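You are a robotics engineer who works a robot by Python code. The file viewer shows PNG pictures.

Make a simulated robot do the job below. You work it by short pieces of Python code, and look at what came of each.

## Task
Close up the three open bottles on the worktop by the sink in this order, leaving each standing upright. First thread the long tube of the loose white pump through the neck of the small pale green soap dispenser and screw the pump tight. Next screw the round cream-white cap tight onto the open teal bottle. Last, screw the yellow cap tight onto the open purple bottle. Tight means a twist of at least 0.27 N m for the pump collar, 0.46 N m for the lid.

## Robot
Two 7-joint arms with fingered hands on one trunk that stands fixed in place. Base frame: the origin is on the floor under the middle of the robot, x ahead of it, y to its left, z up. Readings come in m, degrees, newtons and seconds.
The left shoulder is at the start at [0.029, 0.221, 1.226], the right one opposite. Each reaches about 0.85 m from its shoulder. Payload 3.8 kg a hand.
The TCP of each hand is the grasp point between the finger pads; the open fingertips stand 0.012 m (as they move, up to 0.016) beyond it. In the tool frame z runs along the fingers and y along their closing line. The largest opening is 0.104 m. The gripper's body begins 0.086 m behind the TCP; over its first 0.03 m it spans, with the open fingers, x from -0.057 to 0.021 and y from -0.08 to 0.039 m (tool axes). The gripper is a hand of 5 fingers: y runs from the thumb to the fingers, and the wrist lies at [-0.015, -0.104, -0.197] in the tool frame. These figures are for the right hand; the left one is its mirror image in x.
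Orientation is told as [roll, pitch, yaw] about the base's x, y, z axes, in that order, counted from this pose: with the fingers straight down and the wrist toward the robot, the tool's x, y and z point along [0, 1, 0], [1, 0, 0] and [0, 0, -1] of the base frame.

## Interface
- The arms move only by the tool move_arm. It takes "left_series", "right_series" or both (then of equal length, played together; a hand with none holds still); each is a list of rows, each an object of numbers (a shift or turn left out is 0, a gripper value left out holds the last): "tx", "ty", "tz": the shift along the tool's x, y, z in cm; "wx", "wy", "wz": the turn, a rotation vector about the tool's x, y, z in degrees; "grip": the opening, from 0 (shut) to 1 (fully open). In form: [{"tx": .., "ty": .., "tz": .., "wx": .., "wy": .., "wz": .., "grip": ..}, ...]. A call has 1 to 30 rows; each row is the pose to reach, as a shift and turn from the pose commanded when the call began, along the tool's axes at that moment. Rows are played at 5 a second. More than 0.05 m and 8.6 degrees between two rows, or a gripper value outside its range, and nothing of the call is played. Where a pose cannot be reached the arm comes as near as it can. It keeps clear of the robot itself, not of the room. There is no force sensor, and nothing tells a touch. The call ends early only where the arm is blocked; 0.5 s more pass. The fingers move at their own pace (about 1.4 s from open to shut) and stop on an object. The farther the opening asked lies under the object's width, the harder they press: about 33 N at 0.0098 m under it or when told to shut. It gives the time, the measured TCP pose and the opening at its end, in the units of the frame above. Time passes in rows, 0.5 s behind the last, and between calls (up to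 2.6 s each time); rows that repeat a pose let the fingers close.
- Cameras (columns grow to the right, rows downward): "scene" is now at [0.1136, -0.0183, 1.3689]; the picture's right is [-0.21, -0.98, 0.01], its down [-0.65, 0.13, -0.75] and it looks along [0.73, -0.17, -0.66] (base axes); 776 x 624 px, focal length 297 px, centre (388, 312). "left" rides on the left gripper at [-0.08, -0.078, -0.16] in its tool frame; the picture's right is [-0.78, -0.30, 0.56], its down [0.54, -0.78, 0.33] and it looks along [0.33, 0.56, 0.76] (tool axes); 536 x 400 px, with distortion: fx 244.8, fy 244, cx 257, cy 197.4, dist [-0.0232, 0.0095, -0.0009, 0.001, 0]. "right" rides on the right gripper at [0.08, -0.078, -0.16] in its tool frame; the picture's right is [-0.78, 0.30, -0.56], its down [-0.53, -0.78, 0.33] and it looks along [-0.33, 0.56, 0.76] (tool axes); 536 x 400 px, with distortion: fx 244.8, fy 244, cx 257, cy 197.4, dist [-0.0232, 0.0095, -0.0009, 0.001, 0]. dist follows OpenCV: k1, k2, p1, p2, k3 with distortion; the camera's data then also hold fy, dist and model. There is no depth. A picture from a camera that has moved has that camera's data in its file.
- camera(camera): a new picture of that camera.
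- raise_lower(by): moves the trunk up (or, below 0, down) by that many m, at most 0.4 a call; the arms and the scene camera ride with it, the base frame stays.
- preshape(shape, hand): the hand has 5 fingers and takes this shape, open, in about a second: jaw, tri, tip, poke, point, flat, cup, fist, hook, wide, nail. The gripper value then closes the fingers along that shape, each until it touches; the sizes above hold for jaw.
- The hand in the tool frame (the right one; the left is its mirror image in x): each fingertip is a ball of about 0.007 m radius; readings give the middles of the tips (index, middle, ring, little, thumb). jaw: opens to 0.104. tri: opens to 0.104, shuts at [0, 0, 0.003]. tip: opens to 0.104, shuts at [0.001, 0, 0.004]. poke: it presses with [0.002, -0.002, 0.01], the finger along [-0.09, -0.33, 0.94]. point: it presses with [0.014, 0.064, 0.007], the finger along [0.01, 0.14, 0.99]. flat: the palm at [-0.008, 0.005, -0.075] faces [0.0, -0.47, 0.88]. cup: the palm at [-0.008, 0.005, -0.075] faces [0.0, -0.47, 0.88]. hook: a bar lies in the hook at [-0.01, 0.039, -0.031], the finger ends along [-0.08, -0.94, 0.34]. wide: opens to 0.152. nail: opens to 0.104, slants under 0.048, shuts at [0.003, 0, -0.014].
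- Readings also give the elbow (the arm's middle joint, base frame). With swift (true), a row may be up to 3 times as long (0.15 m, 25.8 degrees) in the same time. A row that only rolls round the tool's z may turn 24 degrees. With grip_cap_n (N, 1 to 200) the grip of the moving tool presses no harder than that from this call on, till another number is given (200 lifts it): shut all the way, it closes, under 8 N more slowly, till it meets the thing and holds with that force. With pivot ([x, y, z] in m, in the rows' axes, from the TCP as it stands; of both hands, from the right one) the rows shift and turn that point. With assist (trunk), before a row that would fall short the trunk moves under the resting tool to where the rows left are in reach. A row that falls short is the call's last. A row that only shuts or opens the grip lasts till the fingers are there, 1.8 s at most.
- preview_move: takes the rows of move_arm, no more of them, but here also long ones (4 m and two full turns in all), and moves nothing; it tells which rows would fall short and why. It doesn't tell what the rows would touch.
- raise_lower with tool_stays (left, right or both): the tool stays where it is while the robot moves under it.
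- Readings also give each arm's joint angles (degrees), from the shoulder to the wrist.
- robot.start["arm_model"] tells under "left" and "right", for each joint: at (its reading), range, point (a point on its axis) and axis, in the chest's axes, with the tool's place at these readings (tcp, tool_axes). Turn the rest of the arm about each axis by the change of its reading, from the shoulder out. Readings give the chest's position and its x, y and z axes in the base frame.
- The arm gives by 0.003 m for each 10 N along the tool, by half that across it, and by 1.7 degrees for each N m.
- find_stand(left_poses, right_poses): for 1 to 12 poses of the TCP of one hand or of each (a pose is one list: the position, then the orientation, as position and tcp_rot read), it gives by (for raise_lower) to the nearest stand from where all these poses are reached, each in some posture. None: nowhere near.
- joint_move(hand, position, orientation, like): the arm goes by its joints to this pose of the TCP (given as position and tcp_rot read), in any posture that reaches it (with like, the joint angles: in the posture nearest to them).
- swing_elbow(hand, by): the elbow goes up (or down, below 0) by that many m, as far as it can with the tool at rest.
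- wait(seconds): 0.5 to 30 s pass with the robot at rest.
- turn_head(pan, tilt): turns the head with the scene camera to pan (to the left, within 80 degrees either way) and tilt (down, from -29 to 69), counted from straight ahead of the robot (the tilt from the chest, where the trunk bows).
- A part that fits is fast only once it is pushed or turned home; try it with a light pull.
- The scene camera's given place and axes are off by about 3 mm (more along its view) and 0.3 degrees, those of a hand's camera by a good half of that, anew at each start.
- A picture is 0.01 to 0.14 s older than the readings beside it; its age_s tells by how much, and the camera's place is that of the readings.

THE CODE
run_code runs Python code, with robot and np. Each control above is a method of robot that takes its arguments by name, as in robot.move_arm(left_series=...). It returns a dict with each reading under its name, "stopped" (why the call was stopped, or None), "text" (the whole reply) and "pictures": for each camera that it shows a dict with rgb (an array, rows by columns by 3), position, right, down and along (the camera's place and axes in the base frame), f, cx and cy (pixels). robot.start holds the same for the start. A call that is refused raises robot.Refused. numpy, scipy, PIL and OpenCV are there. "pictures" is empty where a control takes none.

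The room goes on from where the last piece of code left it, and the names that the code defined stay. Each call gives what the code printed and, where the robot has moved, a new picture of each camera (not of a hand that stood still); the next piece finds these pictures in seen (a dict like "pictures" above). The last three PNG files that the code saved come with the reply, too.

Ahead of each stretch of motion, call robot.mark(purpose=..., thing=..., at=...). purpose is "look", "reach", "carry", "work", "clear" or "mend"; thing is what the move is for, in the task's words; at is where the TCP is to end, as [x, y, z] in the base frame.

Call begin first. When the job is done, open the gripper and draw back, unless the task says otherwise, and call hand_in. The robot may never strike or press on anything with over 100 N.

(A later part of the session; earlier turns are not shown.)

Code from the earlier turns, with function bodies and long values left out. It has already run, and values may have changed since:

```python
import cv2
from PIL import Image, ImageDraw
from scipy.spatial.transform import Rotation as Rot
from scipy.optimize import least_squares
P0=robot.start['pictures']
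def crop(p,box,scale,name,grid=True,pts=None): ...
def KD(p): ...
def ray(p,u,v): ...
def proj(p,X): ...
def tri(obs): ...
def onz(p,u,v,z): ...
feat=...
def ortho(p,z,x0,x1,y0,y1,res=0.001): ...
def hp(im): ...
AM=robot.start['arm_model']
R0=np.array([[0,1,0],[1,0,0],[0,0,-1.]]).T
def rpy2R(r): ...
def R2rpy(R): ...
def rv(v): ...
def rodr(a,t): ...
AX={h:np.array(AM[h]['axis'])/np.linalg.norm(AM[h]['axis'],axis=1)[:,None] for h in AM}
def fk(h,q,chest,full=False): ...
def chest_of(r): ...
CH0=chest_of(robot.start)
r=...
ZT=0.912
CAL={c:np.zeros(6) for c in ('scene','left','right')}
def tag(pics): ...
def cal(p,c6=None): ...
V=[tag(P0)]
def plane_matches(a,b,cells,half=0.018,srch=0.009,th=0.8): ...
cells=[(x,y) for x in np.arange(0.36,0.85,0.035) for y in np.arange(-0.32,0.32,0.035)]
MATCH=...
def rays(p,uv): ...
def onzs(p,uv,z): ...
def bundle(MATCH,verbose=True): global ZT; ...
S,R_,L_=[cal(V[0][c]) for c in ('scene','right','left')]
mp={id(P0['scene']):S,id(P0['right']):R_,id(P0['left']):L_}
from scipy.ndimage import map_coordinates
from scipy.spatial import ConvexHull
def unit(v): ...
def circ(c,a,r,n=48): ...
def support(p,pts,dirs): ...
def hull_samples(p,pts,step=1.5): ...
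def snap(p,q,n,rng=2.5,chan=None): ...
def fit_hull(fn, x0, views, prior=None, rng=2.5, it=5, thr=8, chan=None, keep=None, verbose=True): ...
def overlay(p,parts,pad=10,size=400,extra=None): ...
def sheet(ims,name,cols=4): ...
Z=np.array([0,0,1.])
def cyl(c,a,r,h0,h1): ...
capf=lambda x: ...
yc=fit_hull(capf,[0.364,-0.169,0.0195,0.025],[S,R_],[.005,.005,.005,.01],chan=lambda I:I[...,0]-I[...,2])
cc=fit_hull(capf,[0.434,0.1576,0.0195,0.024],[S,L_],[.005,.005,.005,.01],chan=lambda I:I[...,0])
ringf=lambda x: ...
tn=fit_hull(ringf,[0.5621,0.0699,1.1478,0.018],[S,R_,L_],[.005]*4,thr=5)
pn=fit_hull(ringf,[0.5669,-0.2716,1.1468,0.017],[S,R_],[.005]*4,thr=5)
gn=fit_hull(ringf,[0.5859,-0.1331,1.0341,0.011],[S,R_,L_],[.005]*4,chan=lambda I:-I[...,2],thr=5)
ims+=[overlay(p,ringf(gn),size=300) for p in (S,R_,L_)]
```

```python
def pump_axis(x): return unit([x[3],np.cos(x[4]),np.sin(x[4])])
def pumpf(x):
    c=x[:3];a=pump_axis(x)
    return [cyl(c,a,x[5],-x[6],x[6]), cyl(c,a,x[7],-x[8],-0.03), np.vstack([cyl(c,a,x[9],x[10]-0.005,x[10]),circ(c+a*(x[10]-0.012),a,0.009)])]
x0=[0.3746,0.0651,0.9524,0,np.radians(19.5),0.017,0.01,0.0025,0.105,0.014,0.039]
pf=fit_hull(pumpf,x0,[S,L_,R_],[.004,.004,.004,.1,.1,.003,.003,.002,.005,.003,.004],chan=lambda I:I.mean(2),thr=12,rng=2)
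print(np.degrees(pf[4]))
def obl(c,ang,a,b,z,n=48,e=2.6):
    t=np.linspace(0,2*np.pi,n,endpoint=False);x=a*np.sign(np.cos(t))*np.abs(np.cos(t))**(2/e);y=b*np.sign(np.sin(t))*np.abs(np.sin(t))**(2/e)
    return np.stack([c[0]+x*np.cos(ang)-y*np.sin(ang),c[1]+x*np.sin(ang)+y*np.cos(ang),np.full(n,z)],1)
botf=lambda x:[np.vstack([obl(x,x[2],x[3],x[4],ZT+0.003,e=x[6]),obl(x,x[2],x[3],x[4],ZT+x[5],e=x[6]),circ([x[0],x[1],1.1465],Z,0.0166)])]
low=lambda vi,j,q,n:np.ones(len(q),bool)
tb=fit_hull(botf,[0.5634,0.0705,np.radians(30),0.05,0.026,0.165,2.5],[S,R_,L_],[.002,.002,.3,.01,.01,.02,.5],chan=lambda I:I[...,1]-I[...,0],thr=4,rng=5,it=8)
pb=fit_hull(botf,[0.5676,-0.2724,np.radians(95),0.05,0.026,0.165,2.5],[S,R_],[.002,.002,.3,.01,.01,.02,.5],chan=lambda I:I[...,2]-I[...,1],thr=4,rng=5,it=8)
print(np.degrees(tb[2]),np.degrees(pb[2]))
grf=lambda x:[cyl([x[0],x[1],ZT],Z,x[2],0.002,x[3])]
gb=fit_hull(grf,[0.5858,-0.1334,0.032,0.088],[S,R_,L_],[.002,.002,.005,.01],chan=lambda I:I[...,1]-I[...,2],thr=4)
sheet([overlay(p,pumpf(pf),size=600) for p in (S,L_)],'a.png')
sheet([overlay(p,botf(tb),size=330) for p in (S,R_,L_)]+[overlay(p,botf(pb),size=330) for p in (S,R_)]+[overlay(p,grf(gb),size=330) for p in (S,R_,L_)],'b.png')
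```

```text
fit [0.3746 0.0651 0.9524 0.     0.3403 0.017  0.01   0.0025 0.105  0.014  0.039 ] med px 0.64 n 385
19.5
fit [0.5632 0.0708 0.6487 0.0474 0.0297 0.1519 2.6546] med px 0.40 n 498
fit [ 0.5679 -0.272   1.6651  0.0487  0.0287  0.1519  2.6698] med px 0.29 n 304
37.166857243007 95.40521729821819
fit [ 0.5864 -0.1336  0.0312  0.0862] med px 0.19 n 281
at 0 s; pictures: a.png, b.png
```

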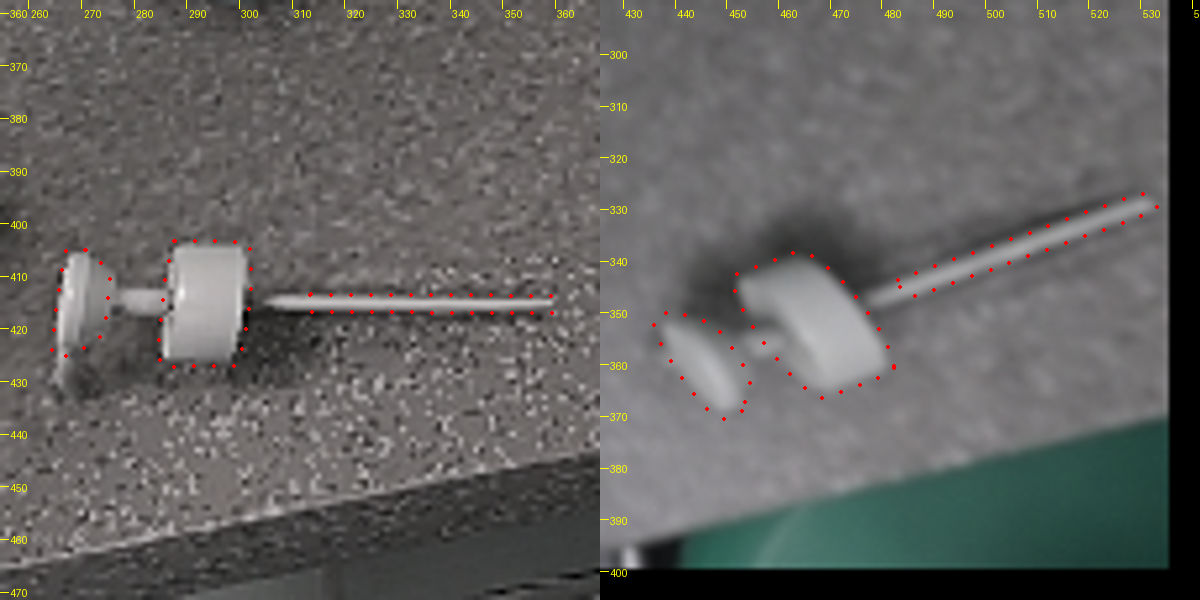

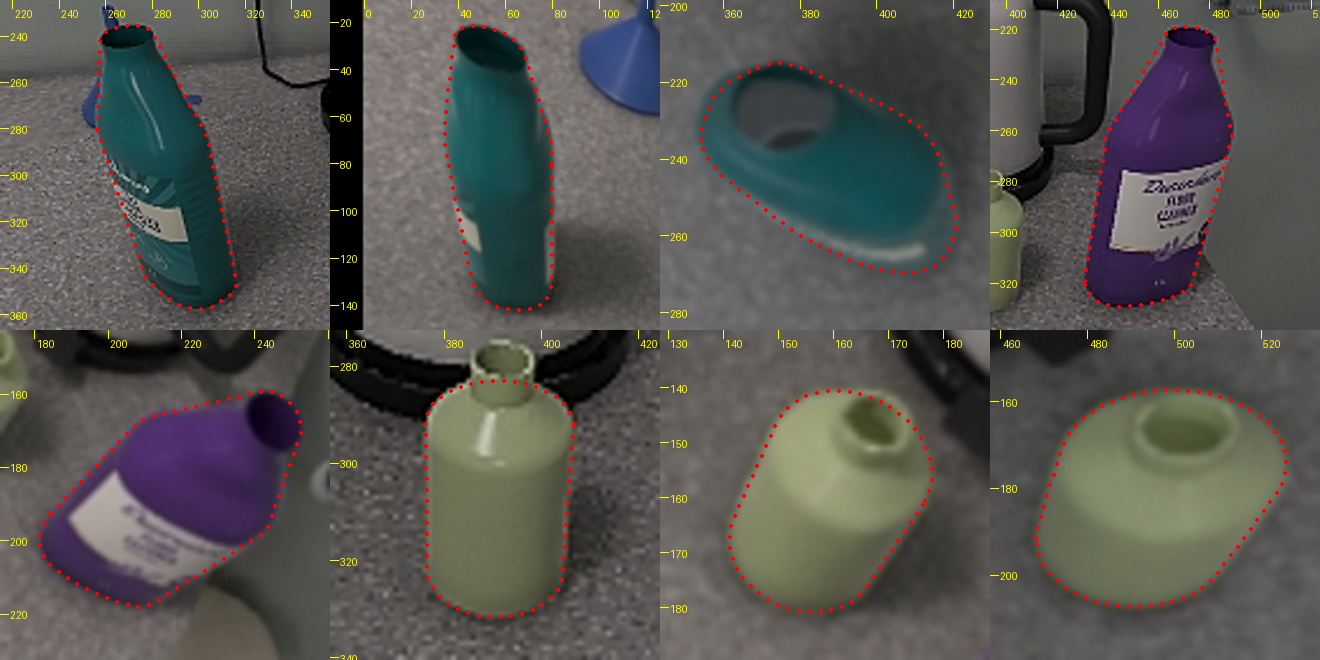

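```python
def fit_hull(fn,x0,views,prior,rng=2.5,it=5,thr=8,chan=None,keep=None,verbose=True):
    x0=np.array(x0,float);prior=np.array(prior,float);y=np.zeros(len(x0))
    for k in range(it):
        obs=[]
        for vi,p in enumerate(views):
            for j,pts in enumerate(fn(x0+y*prior)):
                if ((pts-p['position'])@p['along']).min()<0.02: continue
                q,n=hull_samples(p,pts);H,W=p['rgb'].shape[:2]
                t,g=snap(p,q,n,rng if k<it-2 else 1.5,chan)
                m=(g>thr)&(q[:,0]>2)&(q[:,0]<W-3)&(q[:,1]>2)&(q[:,1]<H-3)
                if keep: m&=keep(vi,j,q,n)
                if m.any(): obs.append((p,j,(q+n*t[:,None])[m],n[m]))
        def res(y):
            parts=fn(x0+y*prior);return np.concatenate([(support(p,parts[j],n)[0]-(e*n).sum(1))/0.4 for p,j,e,n in obs])
        for _ in range(6):
            r=res(y);J=np.stack([(res(y+0.02*e)-res(y-0.02*e))/0.04 for e in np.eye(len(y))],1)
            w=1/(1+(r/1.5)**2);Hh=J.T@(J*w[:,None])+np.eye(len(y));y=y-np.linalg.solve(Hh,J.T@(w*r)+y)
    x=x0+y*prior
    if verbose: print('fit',x,'med px %.2f'%(0.4*np.median(np.abs(r))),'n',len(r))
    return x
pf=fit_hull(pumpf,x0,[S,L_,R_],[.004,.004,.004,.1,.1,.003,.003,.002,.005,.003,.004],chan=lambda I:I.mean(2),thr=12,rng=2)
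print(np.degrees(pf[4]))
sheet([overlay(p,pumpf(pf),size=600) for p in (S,L_)],'a.png')
LIM=np.array(AM['left']['range'])
def swivel(pts):
    s,e,w=pts[1],pts[3],pts[5];n=unit(w-s);d=unit(np.array([0,0,-1.])+n*n[2]);o=np.cross(n,d)
    v=e-s;return np.degrees(np.arctan2(v@o,v@d))
def ik(h,P,R,q0,chest,qref=None,it=40,margin=3,wn=0.15):
    q=np.array(q0,float)
    for k in range(it):
        p,r,pts,axs=fk(h,q,chest,True)
        e=np.r_[P-p,0.3*Rot.from_matrix(R@r.T).as_rotvec()]
        J=np.vstack([np.cross(axs,p-pts).T,0.3*axs.T])
        mid=LIM.mean(1);half=(LIM[:,1]-LIM[:,0])/2;u=(q-mid)/half
        g=-wn*u**5
        free=np.ones(7,bool)
        for _ in range(3):
            Jf=J*free;Ji=Jf.T@np.linalg.inv(Jf@Jf.T+1e-4*np.eye(6))
            dq=Ji@e+((np.eye(7)-Ji@Jf)@(g*free) if k<it-6 else 0)
            dq=np.degrees(dq);dq*=min(1,12/max(np.abs(dq).max(),1e-9))
            bad=((q+dq>LIM[:,1]-margin)&(dq>0))|((q+dq<LIM[:,0]+margin)&(dq<0))
            if not (bad&free).any(): break
            free&=~bad
        q=np.clip(q+dq*free,LIM[:,0],LIM[:,1])
    p,r=fk(h,q,chest)
    return q,np.linalg.norm(P-p),np.degrees(Rot.from_matrix(R@r.T).magnitude())
def chest_at(by):
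    if by==0: return CH0
    return (CH0[0]+[-0.02,0,by],np.eye(3))
def yawrange(h,P,chest,q0):
    q,e,a=ik(h,np.array(P),rpy2R([0,0,-30]),q0,chest,it=60)
    if e>0.002: return None
    out=[]
    for sg in (1,-1):
        qq=q.copy();y=-30
        while abs(y)<300:
            q2,e,a=ik(h,np.array(P),rpy2R([0,0,y+sg*15]),qq,chest,it=16)
            if e>0.002 or a>0.7: break
            qq=q2;y+=sg*15
        out.append((y,np.round(qq).astype(int).tolist()))
    return out
qL=robot.start['left_joint angles']
for by in (0,0.15):
    for P in ([0.563,0.07,1.14],[0.5,-0.05,1.03],[0.45,-0.03,1.03],[0.42,-0.08,1.03],[0.42,-0.08,1.14],[0.45,-0.15,1.14]):
        print(by,P,yawrange('left',P,chest_at(by),qL))
```

```text
fit [0.3746 0.0652 0.9532 0.0003 0.3478 0.0154 0.0089 0.0017 0.105  0.0114 0.0379] med px 0.11 n 353
19.92703675152569
0 [0.563, 0.07, 1.14] [(90, [119, -3, -118, 49, 101, -112, 130]), (-120, [98, 9, -67, 32, 110, -108, -88])]
0 [0.5, -0.05, 1.03] [(90, [107, -16, -114, 49, 99, -111, 148]), (-150, [89, -6, -75, 31, 109, -107, -107])]
0 [0.45, -0.03, 1.03] [(105, [115, -12, -121, 63, 119, -108, 168]), (-210, [109, -12, -122, 46, 138, -112, -159])]
0 [0.42, -0.08, 1.03] [(90, [114, -16, -114, 66, 110, -109, 163]), (-210, [108, -18, -119, 43, 140, -112, -154])]
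0 [0.42, -0.08, 1.14] [(90, [132, -19, -118, 62, 126, -112, 153]), (-180, [117, -11, -113, 44, 155, -112, -125])]
0 [0.45, -0.15, 1.14] [(45, [122, -18, -101, 63, 91, -105, 119]), (-135, [97, -10, -69, 41, 114, -99, -76])]
0.15 [0.563, 0.07, 1.14] [(105, [88, -16, -102, 17, 75, -111, 133]), (-120, [83, -1, -63, 11, 98, -100, -106])]
0.15 [0.5, -0.05, 1.03] [(75, [66, -16, -79, 42, 34, -109, 129]), (-120, [67, 0, -67, 38, 96, -83, -90])]
0.15 [0.45, -0.03, 1.03] [(105, [78, -13, -102, 45, 78, -111, 165]), (-180, [74, -19, -84, 11, 95, -109, -148])]
0.15 [0.42, -0.08, 1.03] [(90, [77, -18, -102, 51, 72, -111, 160]), (-180, [73, -20, -86, 20, 100, -106, -138])]
0.15 [0.42, -0.08, 1.14] [(90, [101, -17, -114, 60, 102, -108, 161]), (-195, [92, -19, -111, 31, 130, -112, -145])]
0.15 [0.45, -0.15, 1.14] [(45, [87, -18, -95, 62, 58, -106, 121]), (-135, [79, -13, -72, 35, 104, -92, -88])]
at 0 s; pictures: a.png
```

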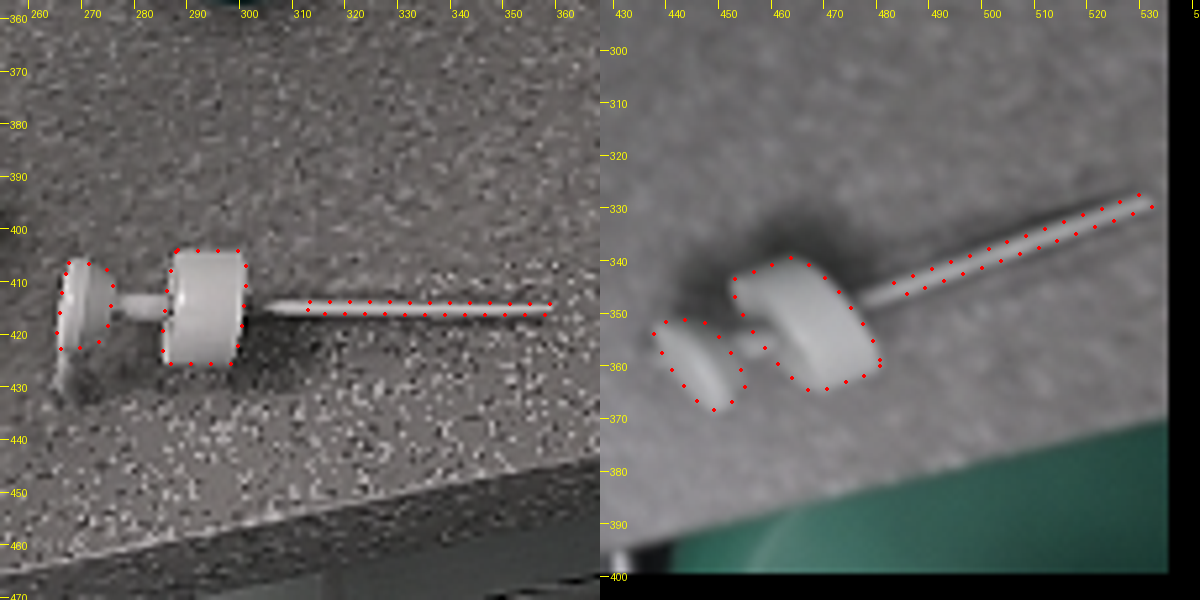

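```python
from scipy.spatial.transform import Slerp
LAST=robot.start
CMD={h:fk(h,robot.start[h+'_joint angles'],CH0) for h in ('left','right')}
CMD={h:(np.array(LAST[h+'_position']),rpy2R(LAST[h+'_tcp_rot'])) for h in ('left','right')}
GRIP={'left':1.,'right':1.}
def meas(h,r=None): r=r or LAST;return np.array(r[h+'_position']),rpy2R(r[h+'_tcp_rot'])
def rows_for(h,path,base=None):
    P,R=base or CMD[h];out=[]
    for p,r,g in path:
        t=R.T@(p-P)*100;w=np.degrees(Rot.from_matrix(R.T@r).as_rotvec())
        d=dict(tx=t[0],ty=t[1],tz=t[2],wx=w[0],wy=w[1],wz=w[2]);d={k:float(round(v,4)) for k,v in d.items()}
        if g is not None: d['grip']=float(np.clip(g,0,1))
        out.append(d)
    return out
def status(r,hands=('left','right')):
    print('t',r['time'],'stopped',r['stopped'])
    for h in hands:
        P,R=meas(h,r);dP=(P-CMD[h][0])*1000;dw=np.degrees(Rot.from_matrix(R@CMD[h][1].T).as_rotvec())
        print(h,P,r[h+'_tcp_rot'],'open',r[h+'_opening'],'err mm',np.round(dP,1),'deg',np.round(dw,2),'q',r[h+'_joint angles'])
def go(left=None,right=None,quiet=False,**kw):
    global LAST
    paths={h:list(p) for h,p in (('left',left),('right',right)) if p}
    n=max(len(p) for p in paths.values())
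    for h in paths: paths[h]+=[paths[h][-1]]*(n-len(paths[h]))
    r=robot.move_arm(**{h+'_series':rows_for(h,p) for h,p in paths.items()},**kw);LAST=r
    for h,p in paths.items():
        CMD[h]=(p[-1][0].copy(),p[-1][1].copy())
        for x in p:
            if x[2] is not None: GRIP[h]=x[2]
    if not quiet or r['stopped']: status(r)
    if r['stopped']: print(r['text'])
    return r
def prev(left=None,right=None):
    paths={h:list(p) for h,p in (('left',left),('right',right)) if p}
    n=max(len(p) for p in paths.values())
    for h in paths: paths[h]+=[paths[h][-1]]*(n-len(paths[h]))
    r=robot.preview_move(**{h+'_series':rows_for(h,p) for h,p in paths.items()});print(r['text']);return r
def ease(n):
    t=np.linspace(0,1,n+1)[1:];return 0.5*t+0.5*(t*t*(3-2*t))
def bez(pts,t):
    pts=[np.array(p,float) for p in pts]
    while len(pts)>1: pts=[(1-t)*a+t*b for a,b in zip(pts[:-1],pts[1:])]
    return pts[0]
def seg(A,B,n,via=(),g=None,rot=(0,1),gt=(0,1)):
    sl=Slerp([0,1],Rot.from_matrix([A[1],B[1]]));out=[]
    for t in ease(n):
        s=np.clip((t-rot[0])/(rot[1]-rot[0]),0,1);u=np.clip((t-gt[0])/(gt[1]-gt[0]),0,1)
        gg=None if g is None else (g if np.isscalar(g) else g[0]+(g[1]-g[0])*u)
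        out.append((bez([A[0],*via,B[0]],t),sl(s).as_matrix(),gg))
    return out
def steps(A,path):
    ps=[A]+[x[:2] for x in path]
    return (round(max(np.linalg.norm(a[0]-b[0]) for a,b in zip(ps,ps[1:])),4),round(max(np.degrees(Rot.from_matrix(a[1].T@b[1]).magnitude()) for a,b in zip(ps,ps[1:])),1))
def side(az,pitch):
    az,pitch=np.radians([az,pitch]);z=np.array([np.cos(az)*np.cos(pitch),np.sin(az)*np.cos(pitch),-np.sin(pitch)]);y=np.array([np.sin(az),-np.cos(az),0])
    return np.stack([np.cross(y,z),y,z],1)
def hand_spheres(h,g):
    o=0.007+0.052*g;S_=[]
    def chain(pts,r0,r1,n=4):
        pts=np.array(pts);L=[(1-t)*a+t*b for a,b in zip(pts[:-1],pts[1:]) for t in np.linspace(0,1,n,endpoint=False)]+[pts[-1]]
        for p,r in zip(L,np.linspace(r0,r1,len(L))): S_.append([*p,r])
    for xb,xt,zt in ((0.013,0.006,0.003),(-0.008,-0.011,0.004),(-0.028,-0.028,0),(-0.047,-0.043,-0.019)):
        chain([[xb,0.028,-0.078+min(zt,0)*0.4],[(xb+xt)/2,0.036+0.027*g,-0.036+zt*0.7],[xt,o,zt]],0.011,0.007)
    chain([[0.003,-0.04,-0.1],[0.002,-0.035-0.02*g,-0.045],[0,-o-0.001,0.002]],0.018,0.008)
    for x in (0.004,-0.017,-0.039):
        chain([[x,0.018,-0.088],[x*0.8-0.003,-0.05,-0.125]],0.019,0.024)
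    chain([[-0.015,-0.056,-0.133],[-0.015,-0.104,-0.197]],0.042,0.05,3)
    S_.append([0.08,-0.078,-0.16,0.028]);S_.append([0.045,-0.078,-0.16,0.025])
    S_=np.array(S_)
    if h=='left': S_[:,0]*=-1
    return S_
def world_spheres(h,P,R,g,q=None):
    s=hand_spheres(h,g);W=np.c_[s[:,:3]@R.T+P,s[:,3]]
    if q is not None:
        pts=fk(h,q,chest_of(LAST),True)[2]
        W=np.vstack([W,[[*((1-t)*pts[5]+t*pts[3]),0.05] for t in np.linspace(0.1,1,8)]])
    return W
def sd_cyl(X,c,r,z0,z1):
    a=np.hypot(X[:,0]-c[0],X[:,1]-c[1])-r;b=np.maximum(z0-X[:,2],X[:,2]-z1)
    return np.where((a>0)&(b>0),np.hypot(a,b),np.maximum(a,b))
def sd_big(X,c,ang,top=1.147):
    u=np.array([np.cos(ang),np.sin(ang)]);d=[]
    for s in (-0.02,0,0.02): d.append(sd_cyl(X,np.array(c[:2])+u*s,0.03,ZT,ZT+0.165))
    for s in (-0.01,0.01): d.append(sd_cyl(X,np.array(c[:2])+u*s,0.026,ZT,ZT+0.195))
    d.append(sd_cyl(X,c,0.02,ZT,top));return np.min(d,0)
OBS={'table':lambda X:np.where(X[:,0]>0.328,X[:,2]-ZT,np.hypot(0.328-X[:,0],np.maximum(X[:,2]-ZT,0))),
 'teal':lambda X:sd_big(X,tb,tb[2]),'purple':lambda X:sd_big(X,pb,pb[2]),
 'green':lambda X:np.minimum(sd_cyl(X,gb,0.0312,ZT,ZT+0.095),sd_cyl(X,gb,0.014,ZT,1.034)),
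 'kettle':lambda X:np.minimum(sd_cyl(X,[0.785,-0.165],0.088,ZT,1.17),sd_cyl(X,[0.685,-0.17],0.02,ZT,0.96)),
 'ycap':lambda X:sd_cyl(X,yc,0.0187,ZT,ZT+0.023),'ccap':lambda X:sd_cyl(X,cc,0.0187,ZT,ZT+0.023)}
PA=pump_axis(pf);PC=pf[:3].copy();PN=unit(np.cross([1,0,0],PA))*-1
def pump_spheres(c,a,n):
    return np.array([[*(c+a*s),0.003] for s in np.arange(-0.105,0,0.008)]+[[*c,0.0165],[*(c+a*0.03),0.012]]+[[*(c+a*0.035+n*s),0.005] for s in np.arange(0.01,0.052,0.008)])
def sd_sph(X,Sp): return (np.linalg.norm(X[:,None]-Sp[None,:,:3],axis=2)-Sp[None,:,3]).min(1)
OBS['pump']=lambda X:sd_sph(X,pump_spheres(PC,PA,PN))
def check(h,path,q0=None,g0=None,extra=None,skip=(),show=0.04):
    q=np.array(LAST[h+'_joint angles'] if q0 is None else q0,float);g=GRIP[h] if g0 is None else g0;best={};Ws=[];worst=0
    for i,(P,R,gg) in enumerate(path):
        g=g if gg is None else gg
        q,e,a=ik(h,P,R,q,chest_of(LAST),it=14,wn=0.05);worst=max(worst,e)
        W=world_spheres(h,P,R,g,q)
        if extra is not None: W=np.vstack([W,np.c_[extra[:,:3]@R.T+P,extra[:,3]]])
        Ws.append(W)
        for k,f in OBS.items():
            if k in skip: continue
            d=f(W[:,:3])-W[:,3]
            if k not in best or d.min()<best[k][0]: best[k]=(round(float(d.min()),4),i,int(d.argmin()))
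    print(h,'ik worst %.4f'%worst,'q',np.round(q),{k:v for k,v in best.items() if v[0]<show})
    return Ws,q
def between(Wa,Wb):
    n=max(len(Wa),len(Wb));d=[(sd_sph(Wa[min(i,len(Wa)-1)][:,:3],Wb[min(i,len(Wb)-1)])-Wa[min(i,len(Wa)-1)][:,3]).min() for i in range(n)]
    print('hand-hand',round(min(d),4),int(np.argmin(d)))
print('nozzle tip px',proj(S,PC+PA*0.035+PN*0.052),proj(L_,PC+PA*0.035+PN*0.052),PN)
for th in (35,40,45):
    RL=rpy2R([-(90-th),0,0]);print(th,end=' ');check('left',[(PC-RL[:,2]*0.002,RL,0.5)],q0=[20,70,-20,120,0,-40,0])
for az,pt,hh in ((20,15,0.058),(10,15,0.058),(30,15,0.058)):
    RR=side(az,pt);print(az,end=' ');check('right',[(np.r_[gb[:2],ZT+hh],RR,0.8)],q0=[20,30,20,90,-50,50,-100])
crop(P0['scene'],(520,0,740,170),5,'a.png')
```

```text
nozzle tip px [[264.324  433.2468]] [[433.8294 357.7944]] [-0.      0.3408 -0.9401]
35 left ik worst 0.0000 q [-13.  40. -10. 135.  53. -43.  48.] {'table': (0.008, 0, 35), 'ccap': (0.0025, 0, 31), 'pump': (0.0095, 0, 44)}
40 left ik worst 0.0000 q [-11.  39. -11. 136.  47. -49.  51.] {'table': (0.011, 0, 26), 'ccap': (0.0069, 0, 31), 'pump': (0.0095, 0, 44)}
45 left ik worst 0.0000 q [ -8.  38. -12. 138.  41. -55.  52.] {'table': (0.0128, 0, 26), 'ccap': (0.0123, 0, 31), 'pump': (0.0095, 0, 44)}
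20 right ik worst 0.0470 q [  -2.  -17.    8.  108. -158.   18. -131.] {'table': (0.0011, 0, 66), 'purple': (0.0077, 0, 31), 'green': (0.0104, 0, 43), 'ycap': (-0.0056, 0, 66)}
10 right ik worst 0.0686 q [  -3.  -18.   10.  111. -158.   20. -124.] {'table': (0.0123, 0, 66), 'purple': (0.0165, 0, 22), 'green': (0.0104, 0, 43), 'ycap': (0.0113, 0, 66)}
30 right ik worst 0.0291 q [  -0.  -17.    7.  106. -158.   20. -136.] {'table': (0.0017, 0, 66), 'purple': (-0.0, 0, 31), 'green': (0.0104, 0, 43), 'ycap': (-0.0143, 0, 66)}
at 0 s; pictures: a.png
```

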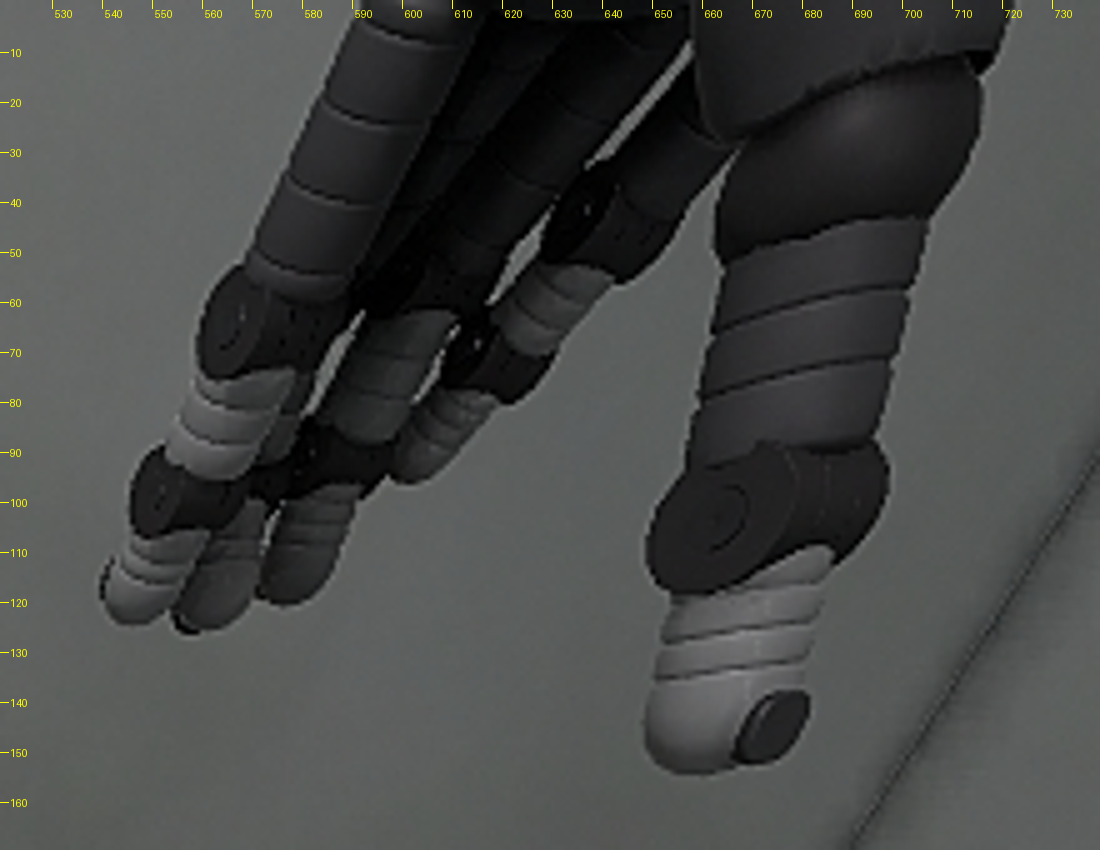

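```python
RLg=rpy2R([-48,0,0]);PLg=PC-RLg[:,2]*0.003
PLpre=PLg-RLg[:,2]*0.06
pl=seg(CMD['left'],(PLpre,RLg),14,via=[[0.40,0.17,1.30],[0.375,0.16,1.08]],g=(1,0.55))
RRg=side(12,20);PRg=np.r_[gb[:2],ZT+0.055]
PRpre=PRg+np.array([-0.075,-0.004,0.025])
pr=seg(CMD['right'],(PRpre,RRg),18,via=[[0.42,-0.22,1.22],[0.45,-0.15,1.05]],g=(1,0.85),rot=(0,0.95))
print(steps(CMD['left'],pl),steps(CMD['right'],pr))
Wl,ql=check('left',pl);Wr,qr=check('right',pr);between(Wl,Wr)
Wr2,qr2=check('right',seg((PRpre,RRg),(PRg,RRg),5,g=0.85),q0=qr)
Wl2,ql2=check('left',seg((PLpre,RLg),(PLg,RLg),5,g=0.55),q0=ql);between(Wl2,Wr2)
r=prev(pl+seg((PLpre,RLg),(PLg,RLg),5,g=0.55),pr+seg((PRpre,RRg),(PRg,RRg),5,g=0.85));print({k:v for k,v in r.items() if k!='text'})
```

```text
(np.float64(0.0407), np.float64(4.3)) (np.float64(0.0297), np.float64(7.4))
left ik worst 0.0170 q [ 61.  88. -82. 140.  44. -20.  92.] {'ccap': (0.0314, 13, 35), 'pump': (0.0283, 13, 17)}
right ik worst 0.0614 q [ -54.  144.   34.  134. -157.   87.   34.] {'table': (0.0391, 17, 35), 'purple': (0.0392, 17, 8)}
hand-hand 0.1387 17
right ik worst 0.0883 q [ -54.  144.   32.  123. -158.   74.   30.] {'table': (0.0141, 4, 35), 'purple': (0.0137, 4, 22), 'green': (0.0116, 3, 8)}
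left ik worst 0.0000 q [ 51.  76. -79. 137.  22. -26. 108.] {'table': (0.0124, 4, 26), 'ccap': (0.0091, 4, 31), 'pump': (0.0121, 4, 44)}
hand-hand 0.0943 4
right hand would fall short: row 7, 8, 9, 10, 11, 12, 13, 14, 15, 16, 17, 18, 19, 20, 21, 22, 23 (row 7: joint 4 at its end (1 is at the shoulder); short by 0.007 m and 2.0 degrees; another posture of the arm reaches the last pose; with assist the robot looks for a place from which the rows are in reach)
left fingertips at the last pose, as now bent (base frame): [[0.432, 0.061, 0.958], [0.433, 0.072, 0.945], [0.434, 0.086, 0.935], [0.431, 0.11, 0.937], [0.315, 0.066, 0.955]]
right fingertips at the last pose, as now bent (base frame): [[0.603, -0.19, 0.974], [0.598, -0.192, 0.958], [0.589, -0.194, 0.943], [0.566, -0.196, 0.936], [0.576, -0.076, 0.969]]
{'stopped': None, 'right hand would fall short': 'row 7, 8, 9, 10, 11, 12, 13, 14, 15, 16, 17, 18, 19, 20, 21, 22, 23 (row 7: joint 4 at its end (1 is at the shoulder); short by 0.007 m and 2.0 degrees; another posture of the arm reaches the last pose; with assist the robot looks for a place from which the rows are in reach)', 'left fingertips at the last pose, as now bent (base frame)': [[0.432, 0.061, 0.958], [0.433, 0.072, 0.945], [0.434, 0.086, 0.935], [0.431, 0.11, 0.937], [0.315, 0.066, 0.955]], 'right fingertips at the last pose, as now bent (base frame)': [[0.603, -0.19, 0.974], [0.598, -0.192, 0.958], [0.589, -0.194, 0.943], [0.566, -0.196, 0.936], [0.576, -0.076, 0.969]], 'pictures': {}}
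at 0 s; pictures: scene
```

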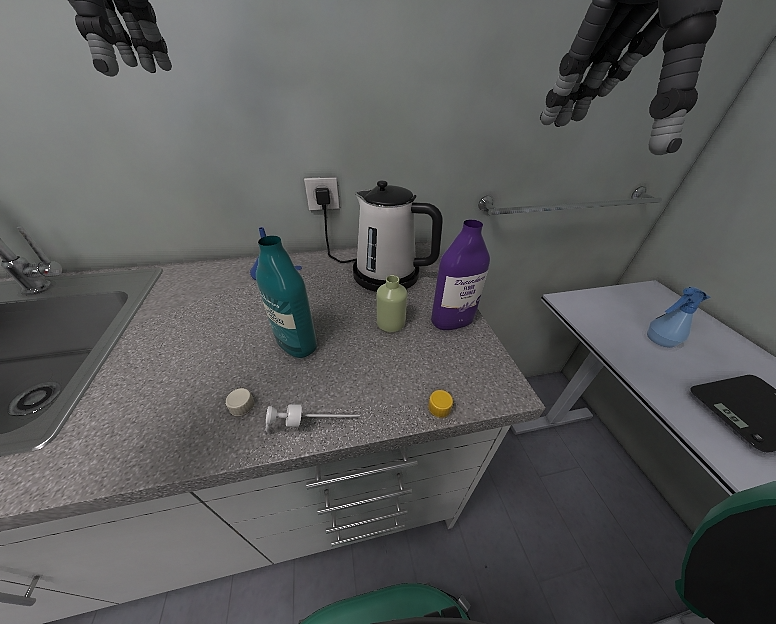

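```python
rng_=np.random.default_rng(0)
def sols(h,P,R,n=30,chest=None):
    out=[]
    for k in range(n):
        q0=np.array([rng_.uniform(-20,90),rng_.uniform(10,110),rng_.uniform(-90,90),rng_.uniform(40,120),rng_.uniform(-150,150),rng_.uniform(-100,100),rng_.uniform(-150,150)])
        q,e,a=ik(h,np.array(P),R,q0,chest or CH0,it=40,wn=0.03)
        if e<0.001 and a<0.3:
            pts=fk(h,q,chest or CH0,True)[2];out.append((round(swivel(pts)),np.round(q).astype(int).tolist(),np.round(pts[3],2).tolist()))
    return sorted(out)
for nm,P,R in (('green',PRg,RRg),('gwork',[0.46,-0.07,PRg[2]],side(55,20)),('teal',[tb[0],tb[1],1.0],side(37,15)),('purple',[pb[0],pb[1],1.0],side(95,15)),('pwork',[0.44,-0.08,1.0],side(60,15))):
    print(nm)
    for s in sols('right',P,R,16): print('  ',s)
```

```text
green
   (-97, [82, 32, -111, 104, 2, -96, -166], [0.28, -0.35, 1.16])
   (-97, [82, 32, -111, 104, 2, -96, -166], [0.28, -0.35, 1.16])
   (-64, [50, 33, -74, 104, 159, 92, -10], [0.22, -0.36, 1.05])
   (-55, [41, 31, -65, 104, -28, -89, 164], [0.2, -0.35, 1.02])
   (-47, [34, 27, -56, 104, 147, 86, -22], [0.18, -0.33, 1.0])
   (-28, [22, 17, -41, 104, -44, -77, 147], [0.14, -0.29, 0.96])
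   (-24, [20, 14, -38, 104, -46, -75, 145], [0.13, -0.28, 0.96])
   (10, [7, -10, -18, 104, 118, 54, -51], [0.07, -0.16, 0.94])
   (15, [5, -14, -15, 104, -64, -51, 127], [0.07, -0.14, 0.95])
   (16, [5, -15, -15, 104, -64, -51, 127], [0.07, -0.14, 0.95])
gwork
   (-59, [15, 53, -50, 130, -26, -47, 151], [0.09, -0.44, 1.04])
   (-56, [12, 52, -47, 130, -26, -46, 148], [0.08, -0.44, 1.03])
   (-48, [5, 46, -39, 130, 157, 43, -41], [0.06, -0.42, 1.01])
   (-41, [-1, 41, -33, 130, -21, -41, 131], [0.04, -0.4, 0.99])
   (-18, [-12, 21, -19, 130, -8, -36, 100], [-0.02, -0.32, 0.95])
   (1, [-17, 4, -12, 130, 6, -35, 71], [-0.05, -0.23, 0.94])
   (15, [-19, -10, -8, 130, 15, -37, 51], [-0.06, -0.17, 0.95])
   (17, [-20, -12, -7, 130, 16, -38, 48], [-0.06, -0.16, 0.95])
   (18, [-20, -12, -7, 130, 16, -38, 47], [-0.06, -0.16, 0.95])
   (20, [-20, -14, -6, 130, 17, -38, 45], [-0.06, -0.15, 0.96])
   (22, [-20, -16, -6, 130, 18, -39, 42], [-0.06, -0.14, 0.96])
   (23, [-20, -17, -5, 130, -161, 40, -140], [-0.06, -0.13, 0.96])
   (24, [-20, -17, -5, 130, -161, 40, -140], [-0.06, -0.13, 0.96])
   (24, [-20, -17, -5, 130, -161, 40, -140], [-0.06, -0.13, 0.96])
teal
   (-135, [109, -4, -138, 99, -159, 82, 39], [0.32, -0.18, 1.28])
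   (-100, [86, 13, -114, 99, -1, -86, -165], [0.32, -0.26, 1.18])
   (-50, [45, 15, -72, 99, -31, -76, 160], [0.23, -0.27, 1.02])
   (-42, [40, 13, -66, 98, 144, 73, -25], [0.21, -0.26, 1.0])
   (-12, [20, 0, -46, 98, 131, 58, -42], [0.13, -0.2, 0.95])
   (4, [11, -10, -37, 99, -56, -49, 129], [0.09, -0.15, 0.95])
   (5, [11, -11, -36, 99, -56, -49, 129], [0.09, -0.15, 0.95])
   (9, [9, -14, -34, 98, 123, 46, -53], [0.08, -0.14, 0.95])
   (11, [8, -15, -33, 99, -58, -45, 125], [0.07, -0.13, 0.95])
   (11, [8, -15, -33, 99, -58, -45, 125], [0.07, -0.13, 0.95])
   (15, [6, -17, -31, 99, -59, -43, 124], [0.07, -0.12, 0.95])
purple
   (-121, [93, 59, -126, 67, -154, -54, -41], [0.2, -0.46, 1.21])
   (-118, [91, 60, -121, 67, -158, -53, -40], [0.2, -0.46, 1.2])
   (-98, [68, 63, -85, 67, -2, 51, 153], [0.17, -0.47, 1.16])
   (-93, [61, 62, -75, 67, -9, 52, 156], [0.17, -0.47, 1.15])
   (-81, [48, 59, -54, 67, -24, 53, 164], [0.16, -0.46, 1.12])
   (-78, [46, 58, -49, 67, -28, 54, 166], [0.16, -0.46, 1.11])
   (-67, [38, 53, -34, 67, 140, -57, -9], [0.16, -0.45, 1.09])
   (-51, [32, 45, -16, 67, 123, -64, -2], [0.16, -0.42, 1.05])
   (-40, [31, 38, -6, 67, 112, -69, 1], [0.16, -0.4, 1.03])
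   (0, [35, 16, 25, 67, 77, -89, 2], [0.2, -0.31, 1.0])
   (0, [35, 16, 25, 67, 78, -89, 2], [0.2, -0.31, 1.0])
   (47, [53, -4, 62, 67, -146, 109, 169], [0.26, -0.23, 1.05])
pwork
   (-107, [98, 60, -137, 135, -36, -59, -160], [0.19, -0.47, 1.22])
   (-105, [96, 61, -134, 135, -37, -58, -162], [0.19, -0.47, 1.21])
   (-101, [90, 64, -128, 135, -37, -56, -165], [0.18, -0.47, 1.2])
   (-100, [88, 64, -126, 135, -37, -55, -166], [0.17, -0.47, 1.19])
   (-97, [82, 66, -120, 135, -37, -54, -169], [0.17, -0.48, 1.18])
   (-75, [27, 66, -63, 135, 147, 43, -10], [0.1, -0.48, 1.1])
   (-71, [20, 65, -55, 135, 148, 41, -14], [0.09, -0.48, 1.09])
   (-69, [15, 63, -50, 135, -31, -40, 163], [0.08, -0.47, 1.08])
   (-65, [9, 61, -44, 135, -29, -38, 158], [0.07, -0.47, 1.07])
   (-7, [-20, 9, -8, 135, -158, 33, -114], [-0.06, -0.27, 0.95])
   (-6, [-20, 8, -8, 135, -158, 34, -116], [-0.06, -0.26, 0.95])
   (2, [-21, 1, -5, 135, 27, -37, 53], [-0.06, -0.22, 0.95])
   (8, [-21, -5, -4, 135, 31, -40, 45], [-0.07, -0.19, 0.95])
   (14, [-21, -11, -2, 135, 33, -42, 38], [-0.07, -0.16, 0.95])
at 0 s; pictures: none, as the robot has not moved
```

```python
import io,contextlib
def pv(left=None,right=None):
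    with contextlib.redirect_stdout(io.StringIO()): r=prev(left,right)
    return [l for l in r['text'].split('\n') if 'fingertips' not in l]
def wrist(h,P,R): return P+R@np.array([0.015 if h=='left' else -0.015,-0.1044,-0.1973])
def wseg(h,A,B,n,via=(),**kw):
    # the wrist follows the curve, the hand turns about it
    p=seg((wrist(h,*A),A[1]),(wrist(h,*B),B[1]),n,via,**kw)
    return [(w-wrist(h,np.zeros(3),R),R,g) for w,R,g in p]
print(wrist('right',*CMD['right']),wrist('right',PRpre,RRg))
for via in ([[0.33,-0.22,1.45],[0.32,-0.12,1.22]],[[0.36,-0.28,1.42],[0.32,-0.16,1.2]],[[0.30,-0.25,1.42],[0.30,-0.12,1.22]]):
  for rot in ((0,1),(0,0.85)):
    pr=wseg('right',CMD['right'],(PRpre,RRg),20,via=via,g=(1,0.85),rot=rot)
    print(via,rot,steps(CMD['right'],pr));full=pr+seg((PRpre,RRg),(PRg,RRg),5,g=0.85)
    Wr,qr=check('right',full);print(pv(right=full))
```

```text
[ 0.2494 -0.2603  1.5253] [ 0.3033 -0.0751  1.0485]
[[0.33, -0.22, 1.45], [0.32, -0.12, 1.22]] (0, 1) (np.float64(0.026), np.float64(6.3))
right ik worst 0.0868 q [ -55.  144.   33.  123. -158.   74.   30.] {'table': (0.0141, 24, 35), 'purple': (0.0137, 24, 22), 'green': (0.0116, 23, 8)}
['right hand would fall short: row 17, 18, 19, 20, 21, 22, 23, 24, 25 (row 17: joint 1, 2 at its end (1 is at the shoulder); short by 0.003 m and 1.0 degrees; another posture of the arm reaches the last pose; with assist the robot looks for a place from which the rows are in reach)']
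[[0.33, -0.22, 1.45], [0.32, -0.12, 1.22]] (0, 0.85) (np.float64(0.0265), np.float64(7.4))
right ik worst 0.0869 q [ -55.  144.   33.  123. -158.   74.   30.] {'table': (0.0141, 24, 35), 'purple': (0.0137, 24, 22), 'green': (0.0116, 23, 8)}
['right hand would fall short: row 17, 18, 19, 20, 21, 22, 23, 24, 25 (row 17: joint 1, 2 at its end (1 is at the shoulder); short by 0.003 m and 0.0 degrees; another posture of the arm reaches the last pose; with assist the robot looks for a place from which the rows are in reach)']
[[0.36, -0.28, 1.42], [0.32, -0.16, 1.2]] (0, 1) (np.float64(0.0256), np.float64(6.3))
right ik worst 0.0735 q [ -60.  144.   37.  121. -160.   78.   29.] {'table': (0.0141, 24, 35), 'purple': (0.0065, 13, 26), 'green': (0.0116, 23, 8)}
['right hand would fall short: row 18, 19, 20, 21, 22, 23, 24, 25 (row 18: joint 1, 2 at its end (1 is at the shoulder); short by 0.013 m and 3.0 degrees; another posture of the arm reaches the last pose; with assist the robot looks for a place from which the rows are in reach)']
[[0.36, -0.28, 1.42], [0.32, -0.16, 1.2]] (0, 0.85) (np.float64(0.0262), np.float64(7.4))
right ik worst 0.0733 q [ -61.  144.   37.  121. -160.   78.   29.] {'table': (0.0141, 24, 35), 'purple': (-0.0029, 14, 17), 'green': (0.0116, 23, 8)}
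['right hand would fall short: row 18, 19, 20, 21, 22, 23, 24, 25 (row 18: joint 1, 2 at its end (1 is at the shoulder); short by 0.02 m and 0.0 degrees; another posture of the arm reaches the last pose; with assist the robot looks for a place from which the rows are in reach)']
[[0.3, -0.25, 1.42], [0.3, -0.12, 1.22]] (0, 1) (np.float64(0.0254), np.float64(6.3))
right ik worst 0.0686 q [ -63.  144.   39.  120. -161.   79.   29.] {'table': (0.0141, 24, 35), 'purple': (0.0137, 24, 22), 'green': (0.0116, 23, 8)}
['right hand would fall short: row 18, 19, 20, 21, 22, 23, 24, 25 (row 18: joint 1, 2 at its end (1 is at the shoulder); short by 0.018 m and 4.0 degrees; another posture of the arm reaches the last pose; with assist the robot looks for a place from which the rows are in reach)']
[[0.3, -0.25, 1.42], [0.3, -0.12, 1.22]] (0, 0.85) (np.float64(0.0259), np.float64(7.4))
right ik worst 0.0684 q [ -63.  144.   39.  120. -161.   79.   28.] {'table': (0.0141, 24, 35), 'purple': (0.0137, 24, 22), 'green': (0.0116, 23, 8)}
['right hand would fall short: row 18, 19, 20, 21, 22, 23, 24, 25 (row 18: joint 1, 2 at its end (1 is at the shoulder); short by 0.025 m and 0.0 degrees; another posture of the arm reaches the last pose; with assist the robot looks for a place from which the rows are in reach)']
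at 0 s; pictures: scene
```

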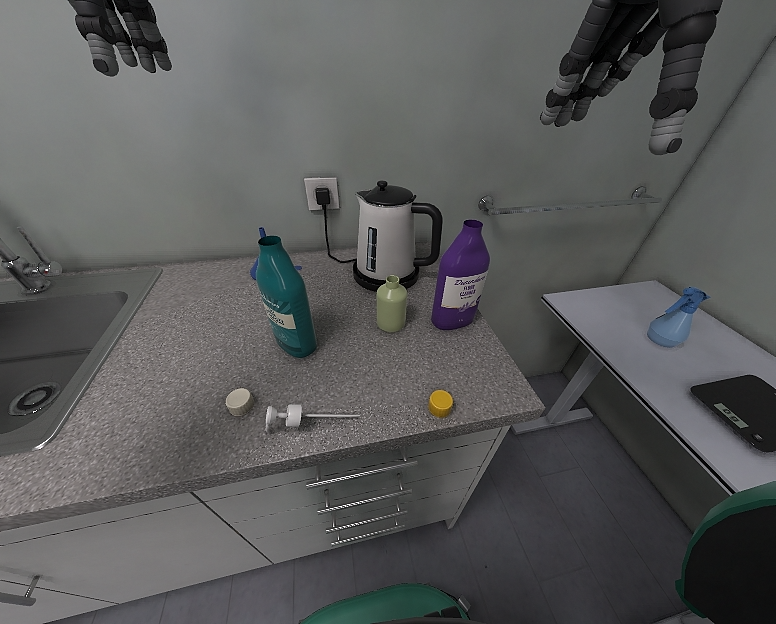

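```python
def jpath(h,q0,q1,n=20,g=1.0,verbose=True,skip=()):
    q0=np.array(q0,float);q1=np.array(q1,float);ch=chest_of(LAST);A=fk(h,q0,ch)[0];B=fk(h,q1,ch)[0];best={};dev=0;zmin=9;Ws=[];path=[]
    for t in np.linspace(0,1,n+1):
        q=q0+(q1-q0)*t;P,R=fk(h,q,ch);W=world_spheres(h,P,R,g,q);Ws.append(W);path.append((P,R,g))
        u=np.clip((P-A)@(B-A)/((B-A)@(B-A)),0,1);dev=max(dev,np.linalg.norm(P-A-u*(B-A)));zmin=min(zmin,P[2])
        for k,f in OBS.items():
            if k in skip: continue
            d=(f(W[:,:3])-W[:,3]).min()
            if k not in best or d<best[k][0]: best[k]=(round(float(d),3),round(float(t),2))
    if verbose: print('dev %.3f zmin %.3f'%(dev,zmin),{k:v for k,v in best.items() if v[0]<0.1})
    return path,Ws
qR=LAST['right_joint angles']
for P,R in (([0.46,-0.14,1.08],side(20,25)),([0.44,-0.16,1.12],side(25,35)),([0.42,-0.16,1.15],side(30,40))):
    for qi in ([82,32,-111,104,2,-96,-166],[41,31,-65,104,-28,-89,164],[34,27,-56,104,147,86,-22]):
        q,e,a=ik('right',np.array(P),R,qi,CH0,wn=0.02);print(P,np.round(q),round(e,4),round(swivel(fk('right',q,CH0,True)[2])),end=' ')
        path,_=jpath('right',qR,q)
    
q,e,a=ik('right',np.array([0.44,-0.16,1.12]),side(25,35),[82,32,-111,104,2,-96,-166],CH0,wn=0.02)
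for P,R,g in jpath('right',qR,q,10)[0]: print(P,R[:,2],wrist('right',P,R))
```

```text
[0.46, -0.14, 1.08] [ 112.   42. -124.  140.   22. -104. -164.] 0.0072 -108 dev 0.173 zmin 1.078 {'purple': (0.06, 1.0), 'green': (0.065, 0.9)}
[0.46, -0.14, 1.08] [  34.   40.  -54.  140.  -21. -104.  143.] 0.0072 -51 dev 0.173 zmin 1.078 {'purple': (0.021, 0.9), 'green': (0.094, 0.85)}
[0.46, -0.14, 1.08] [ 23.  33. -44. 140. 152. 100. -47.] 0.0071 -39 dev 0.184 zmin 1.078 {'purple': (0.043, 0.95), 'green': (0.096, 1.0)}
[0.44, -0.16, 1.12] [ 149.   30. -140.  137.   55.  -77. -168.] 0.0456 -137 dev 0.246 zmin 1.121 {'teal': (0.067, 0.85), 'purple': (0.056, 1.0), 'green': (0.09, 0.95)}
[0.44, -0.16, 1.12] [  67.   50.  -65.  140.   18. -111.  149.] 0.0334 -73 dev 0.190 zmin 1.120 {'purple': (0.029, 0.9)}
[0.44, -0.16, 1.12] [ 25.   5. -27. 136. 149. 106. -86.] 0.0489 -14 dev 0.216 zmin 1.121 {'purple': (0.035, 0.95)}
[0.42, -0.16, 1.15] [ 162.   15. -144.  135.   69.  -64. -166.] 0.0699 -155 dev 0.314 zmin 1.135 {'teal': (0.06, 0.9), 'purple': (0.084, 1.0)}
[0.42, -0.16, 1.15] [  87.   54.  -70.  140.   41. -108.  148.] 0.0405 -83 dev 0.203 zmin 1.159 {'purple': (0.068, 0.95)}
[0.42, -0.16, 1.15] [  31.  -15.  -18.  135.  140.  112. -113.] 0.0578 5 dev 0.247 zmin 1.158 {'purple': (0.052, 0.95)}
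dev 0.246 zmin 1.121 {'teal': (0.071, 0.8), 'purple': (0.056, 1.0)}
[ 0.3544 -0.2457  1.3274] [-0.0009  0.0003 -1.    ] [ 0.2502 -0.2608  1.5248]
[ 0.3622 -0.2225  1.3353] [ 0.051   0.4413 -0.896 ] [ 0.2502 -0.331   1.4957]
[ 0.3713 -0.1945  1.3689] [ 0.0612  0.7973 -0.6006] [ 0.2612 -0.3701  1.4531]
[ 0.3828 -0.1726  1.4123] [ 0.0174  0.978  -0.208 ] [ 0.2835 -0.3731  1.4099]
[ 0.4017 -0.1501  1.4446] [-0.0295  0.9879  0.1526] [ 0.3095 -0.342   1.3757]
[ 0.4284 -0.1116  1.4509] [-0.0136  0.9226  0.3856] [ 0.3283 -0.2859  1.3527]
[ 0.4538 -0.0517  1.4217] [0.0834 0.8919 0.4445] [ 0.3323 -0.2185  1.3353]
[0.4687 0.0093 1.3531] [0.2294 0.9221 0.3116] [ 0.3221 -0.1554  1.3153]
[0.475  0.0319 1.2549] [0.3944 0.919  0.0066] [ 0.3055 -0.1102  1.288 ]
[ 0.4812 -0.0181  1.1612] [ 0.5727  0.7333 -0.3666] [ 0.2929 -0.0925  1.2564]
[ 0.4817 -0.1414  1.1208] [ 0.7289  0.2914 -0.6196] [ 0.2905 -0.1054  1.2313]
at 0 s; pictures: none, as the robot has not moved
```

```python
def wrap(a): return (np.array(a)+180)%360-180
def ik_sw(h,P,R,sw,chest,q0=None):
    W=wrist(h,np.array(P),R);sg=1 if h=='left' else -1
    q=np.array([30,35,-sw*sg*0.9,90,0,0,0.]) if q0 is None else np.array(q0,float)
    def r1(x):
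        pts=fk(h,np.r_[x,0,0,0],chest,True)[2];return np.r_[pts[5]-W,0.002*wrap(swivel(pts)-sw*sg)]
    s=least_squares(r1,np.clip(q[:4],[-179,-89,-179,11],[179,89,179,170]),bounds=([-180,-90,-180,10],[200,90,180,175]),x_scale=30)
    if np.abs(s.fun).max()>0.002: return None
    best=None
    for w0 in ([0,-50,0],[0,-50,150],[120,-50,0],[-120,-50,0]):
        s2=least_squares(lambda y:Rot.from_matrix(R@fk(h,np.r_[s.x,y],chest)[1].T).as_rotvec(),np.array(w0)+1.,x_scale=30)
        if np.abs(s2.fun).max()<1e-3: best=wrap(s2.x);break
    if best is None: return None
    if best[1]>0: best=wrap([best[0]+180,-best[1],best[2]+180])
    return np.r_[s.x,best]
CH1=(CH0[0]+[-0.015,0,0.1],np.eye(3))
for nm,P,R in (('gpre',PRpre,RRg),('green',PRg,RRg),('gwork',[0.46,-0.07,PRg[2]],side(55,20)),('teal',[tb[0],tb[1],1.0],side(37,15)),('purple',[pb[0],pb[1],1.02],side(95,15)),('pwork',[0.44,-0.08,1.02],side(70,15))):
    print(nm)
    for sw in (20,40,60,80,100,120):
        q=ik_sw('right',P,R,sw,CH1,q0=[sw*0.7,30,-sw,100,0,0,0])
        if q is not None: print('  ',sw,np.round(q).astype(int),np.round(fk('right',q,CH1,True)[2][3],2))
```

```text
gpre
   20 [  3  17 -40 104 -56 -71 156] [ 0.05 -0.29  1.05]
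   40 [ 16  28 -56 104 -45 -83 166] [ 0.11 -0.34  1.08]
   60 [ 34  35 -77 104 -32 -92 177] [ 0.16 -0.36  1.12]
   80 [  54   35 -100  104  -18  -98 -169] [ 0.22 -0.37  1.18]
   100 [  73   29 -121  104   -2 -101 -154] [ 0.26 -0.34  1.24]
   120 [  87   19 -138  104   14  -99 -139] [ 0.3  -0.3   1.29]
green
   20 [ 13  10 -37  85 -56 -63 159] [ 0.11 -0.25  1.05]
   40 [ 24  20 -54  85 -44 -73 168] [ 0.15 -0.3   1.08]
   60 [ 38  26 -73  85 -31 -81 178] [ 0.19 -0.32  1.12]
   80 [  53   27  -95   85  -17  -86 -170] [ 0.23 -0.33  1.16]
   100 [  69   24 -115   85   -2  -88 -157] [ 0.27 -0.32  1.22]
   120 [  81   16 -134   85   13  -87 -145] [ 0.29 -0.28  1.26]
gwork
   20 [-14  21 -23 111 -23 -19 115] [-0.03 -0.31  1.05]
   40 [ -4  36 -38 111 -41 -28 148] [ 0.02 -0.38  1.08]
   60 [ 13  47 -60 111 -46 -39 169] [ 0.08 -0.42  1.12]
   80 [  39   52  -89  111  -45  -50 -175] [ 0.14 -0.43  1.17]
   100 [  65   48 -120  111  -40  -61 -161] [ 0.2  -0.42  1.22]
   120 [  83   36 -142  111  -33  -70 -148] [ 0.26 -0.38  1.27]
teal
   20 [ 19   2 -52  81 -58 -52 160] [ 0.13 -0.21  1.06]
   40 [ 31   9 -68  81 -47 -62 169] [ 0.18 -0.24  1.08]
   60 [ 44  12 -85  81 -35 -70 179] [ 0.22 -0.26  1.12]
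   80 [  58   11 -102   81  -22  -76 -170] [ 0.26 -0.25  1.17]
   100 [  71    7 -119   81   -9  -79 -158] [ 0.29 -0.23  1.22]
   120 [  82   -2 -134   81    5  -80 -145] [ 0.3  -0.19  1.27]
purple
   20 [ 34  25   5  45  97 -77 -14] [ 0.18 -0.35  1.13]
   40 [ 34  33 -13  45 117 -70 -16] [ 0.18 -0.38  1.14]
   60 [ 38  41 -34  45 137 -65 -21] [ 0.18 -0.4   1.16]
   80 [ 46  46 -58  45 159 -61 -28] [ 0.18 -0.41  1.19]
   100 [  57   49  -85   45 -178  -60  -36] [ 0.2  -0.42  1.22]
   120 [  69   47 -112   45 -156  -61  -44] [ 0.21 -0.42  1.24]
pwork
   20 [-18  17  -8 117  58 -24  35] [-0.04 -0.3   1.05]
   40 [-13  35 -19 117  36 -12  71] [-0.02 -0.38  1.08]
   60 [ -2  50 -36 117 -36 -12 156] [ 0.03 -0.44  1.13]
   80 [  23   62  -67  117  -58  -24 -168] [ 0.09 -0.47  1.18]
   100 [  62   62 -110  117  -60  -38 -152] [ 0.15 -0.47  1.24]
   120 [  88   52 -142  117  -56  -52 -140] [ 0.21 -0.44  1.3 ]
at 0 s; pictures: none, as the robot has not moved
```

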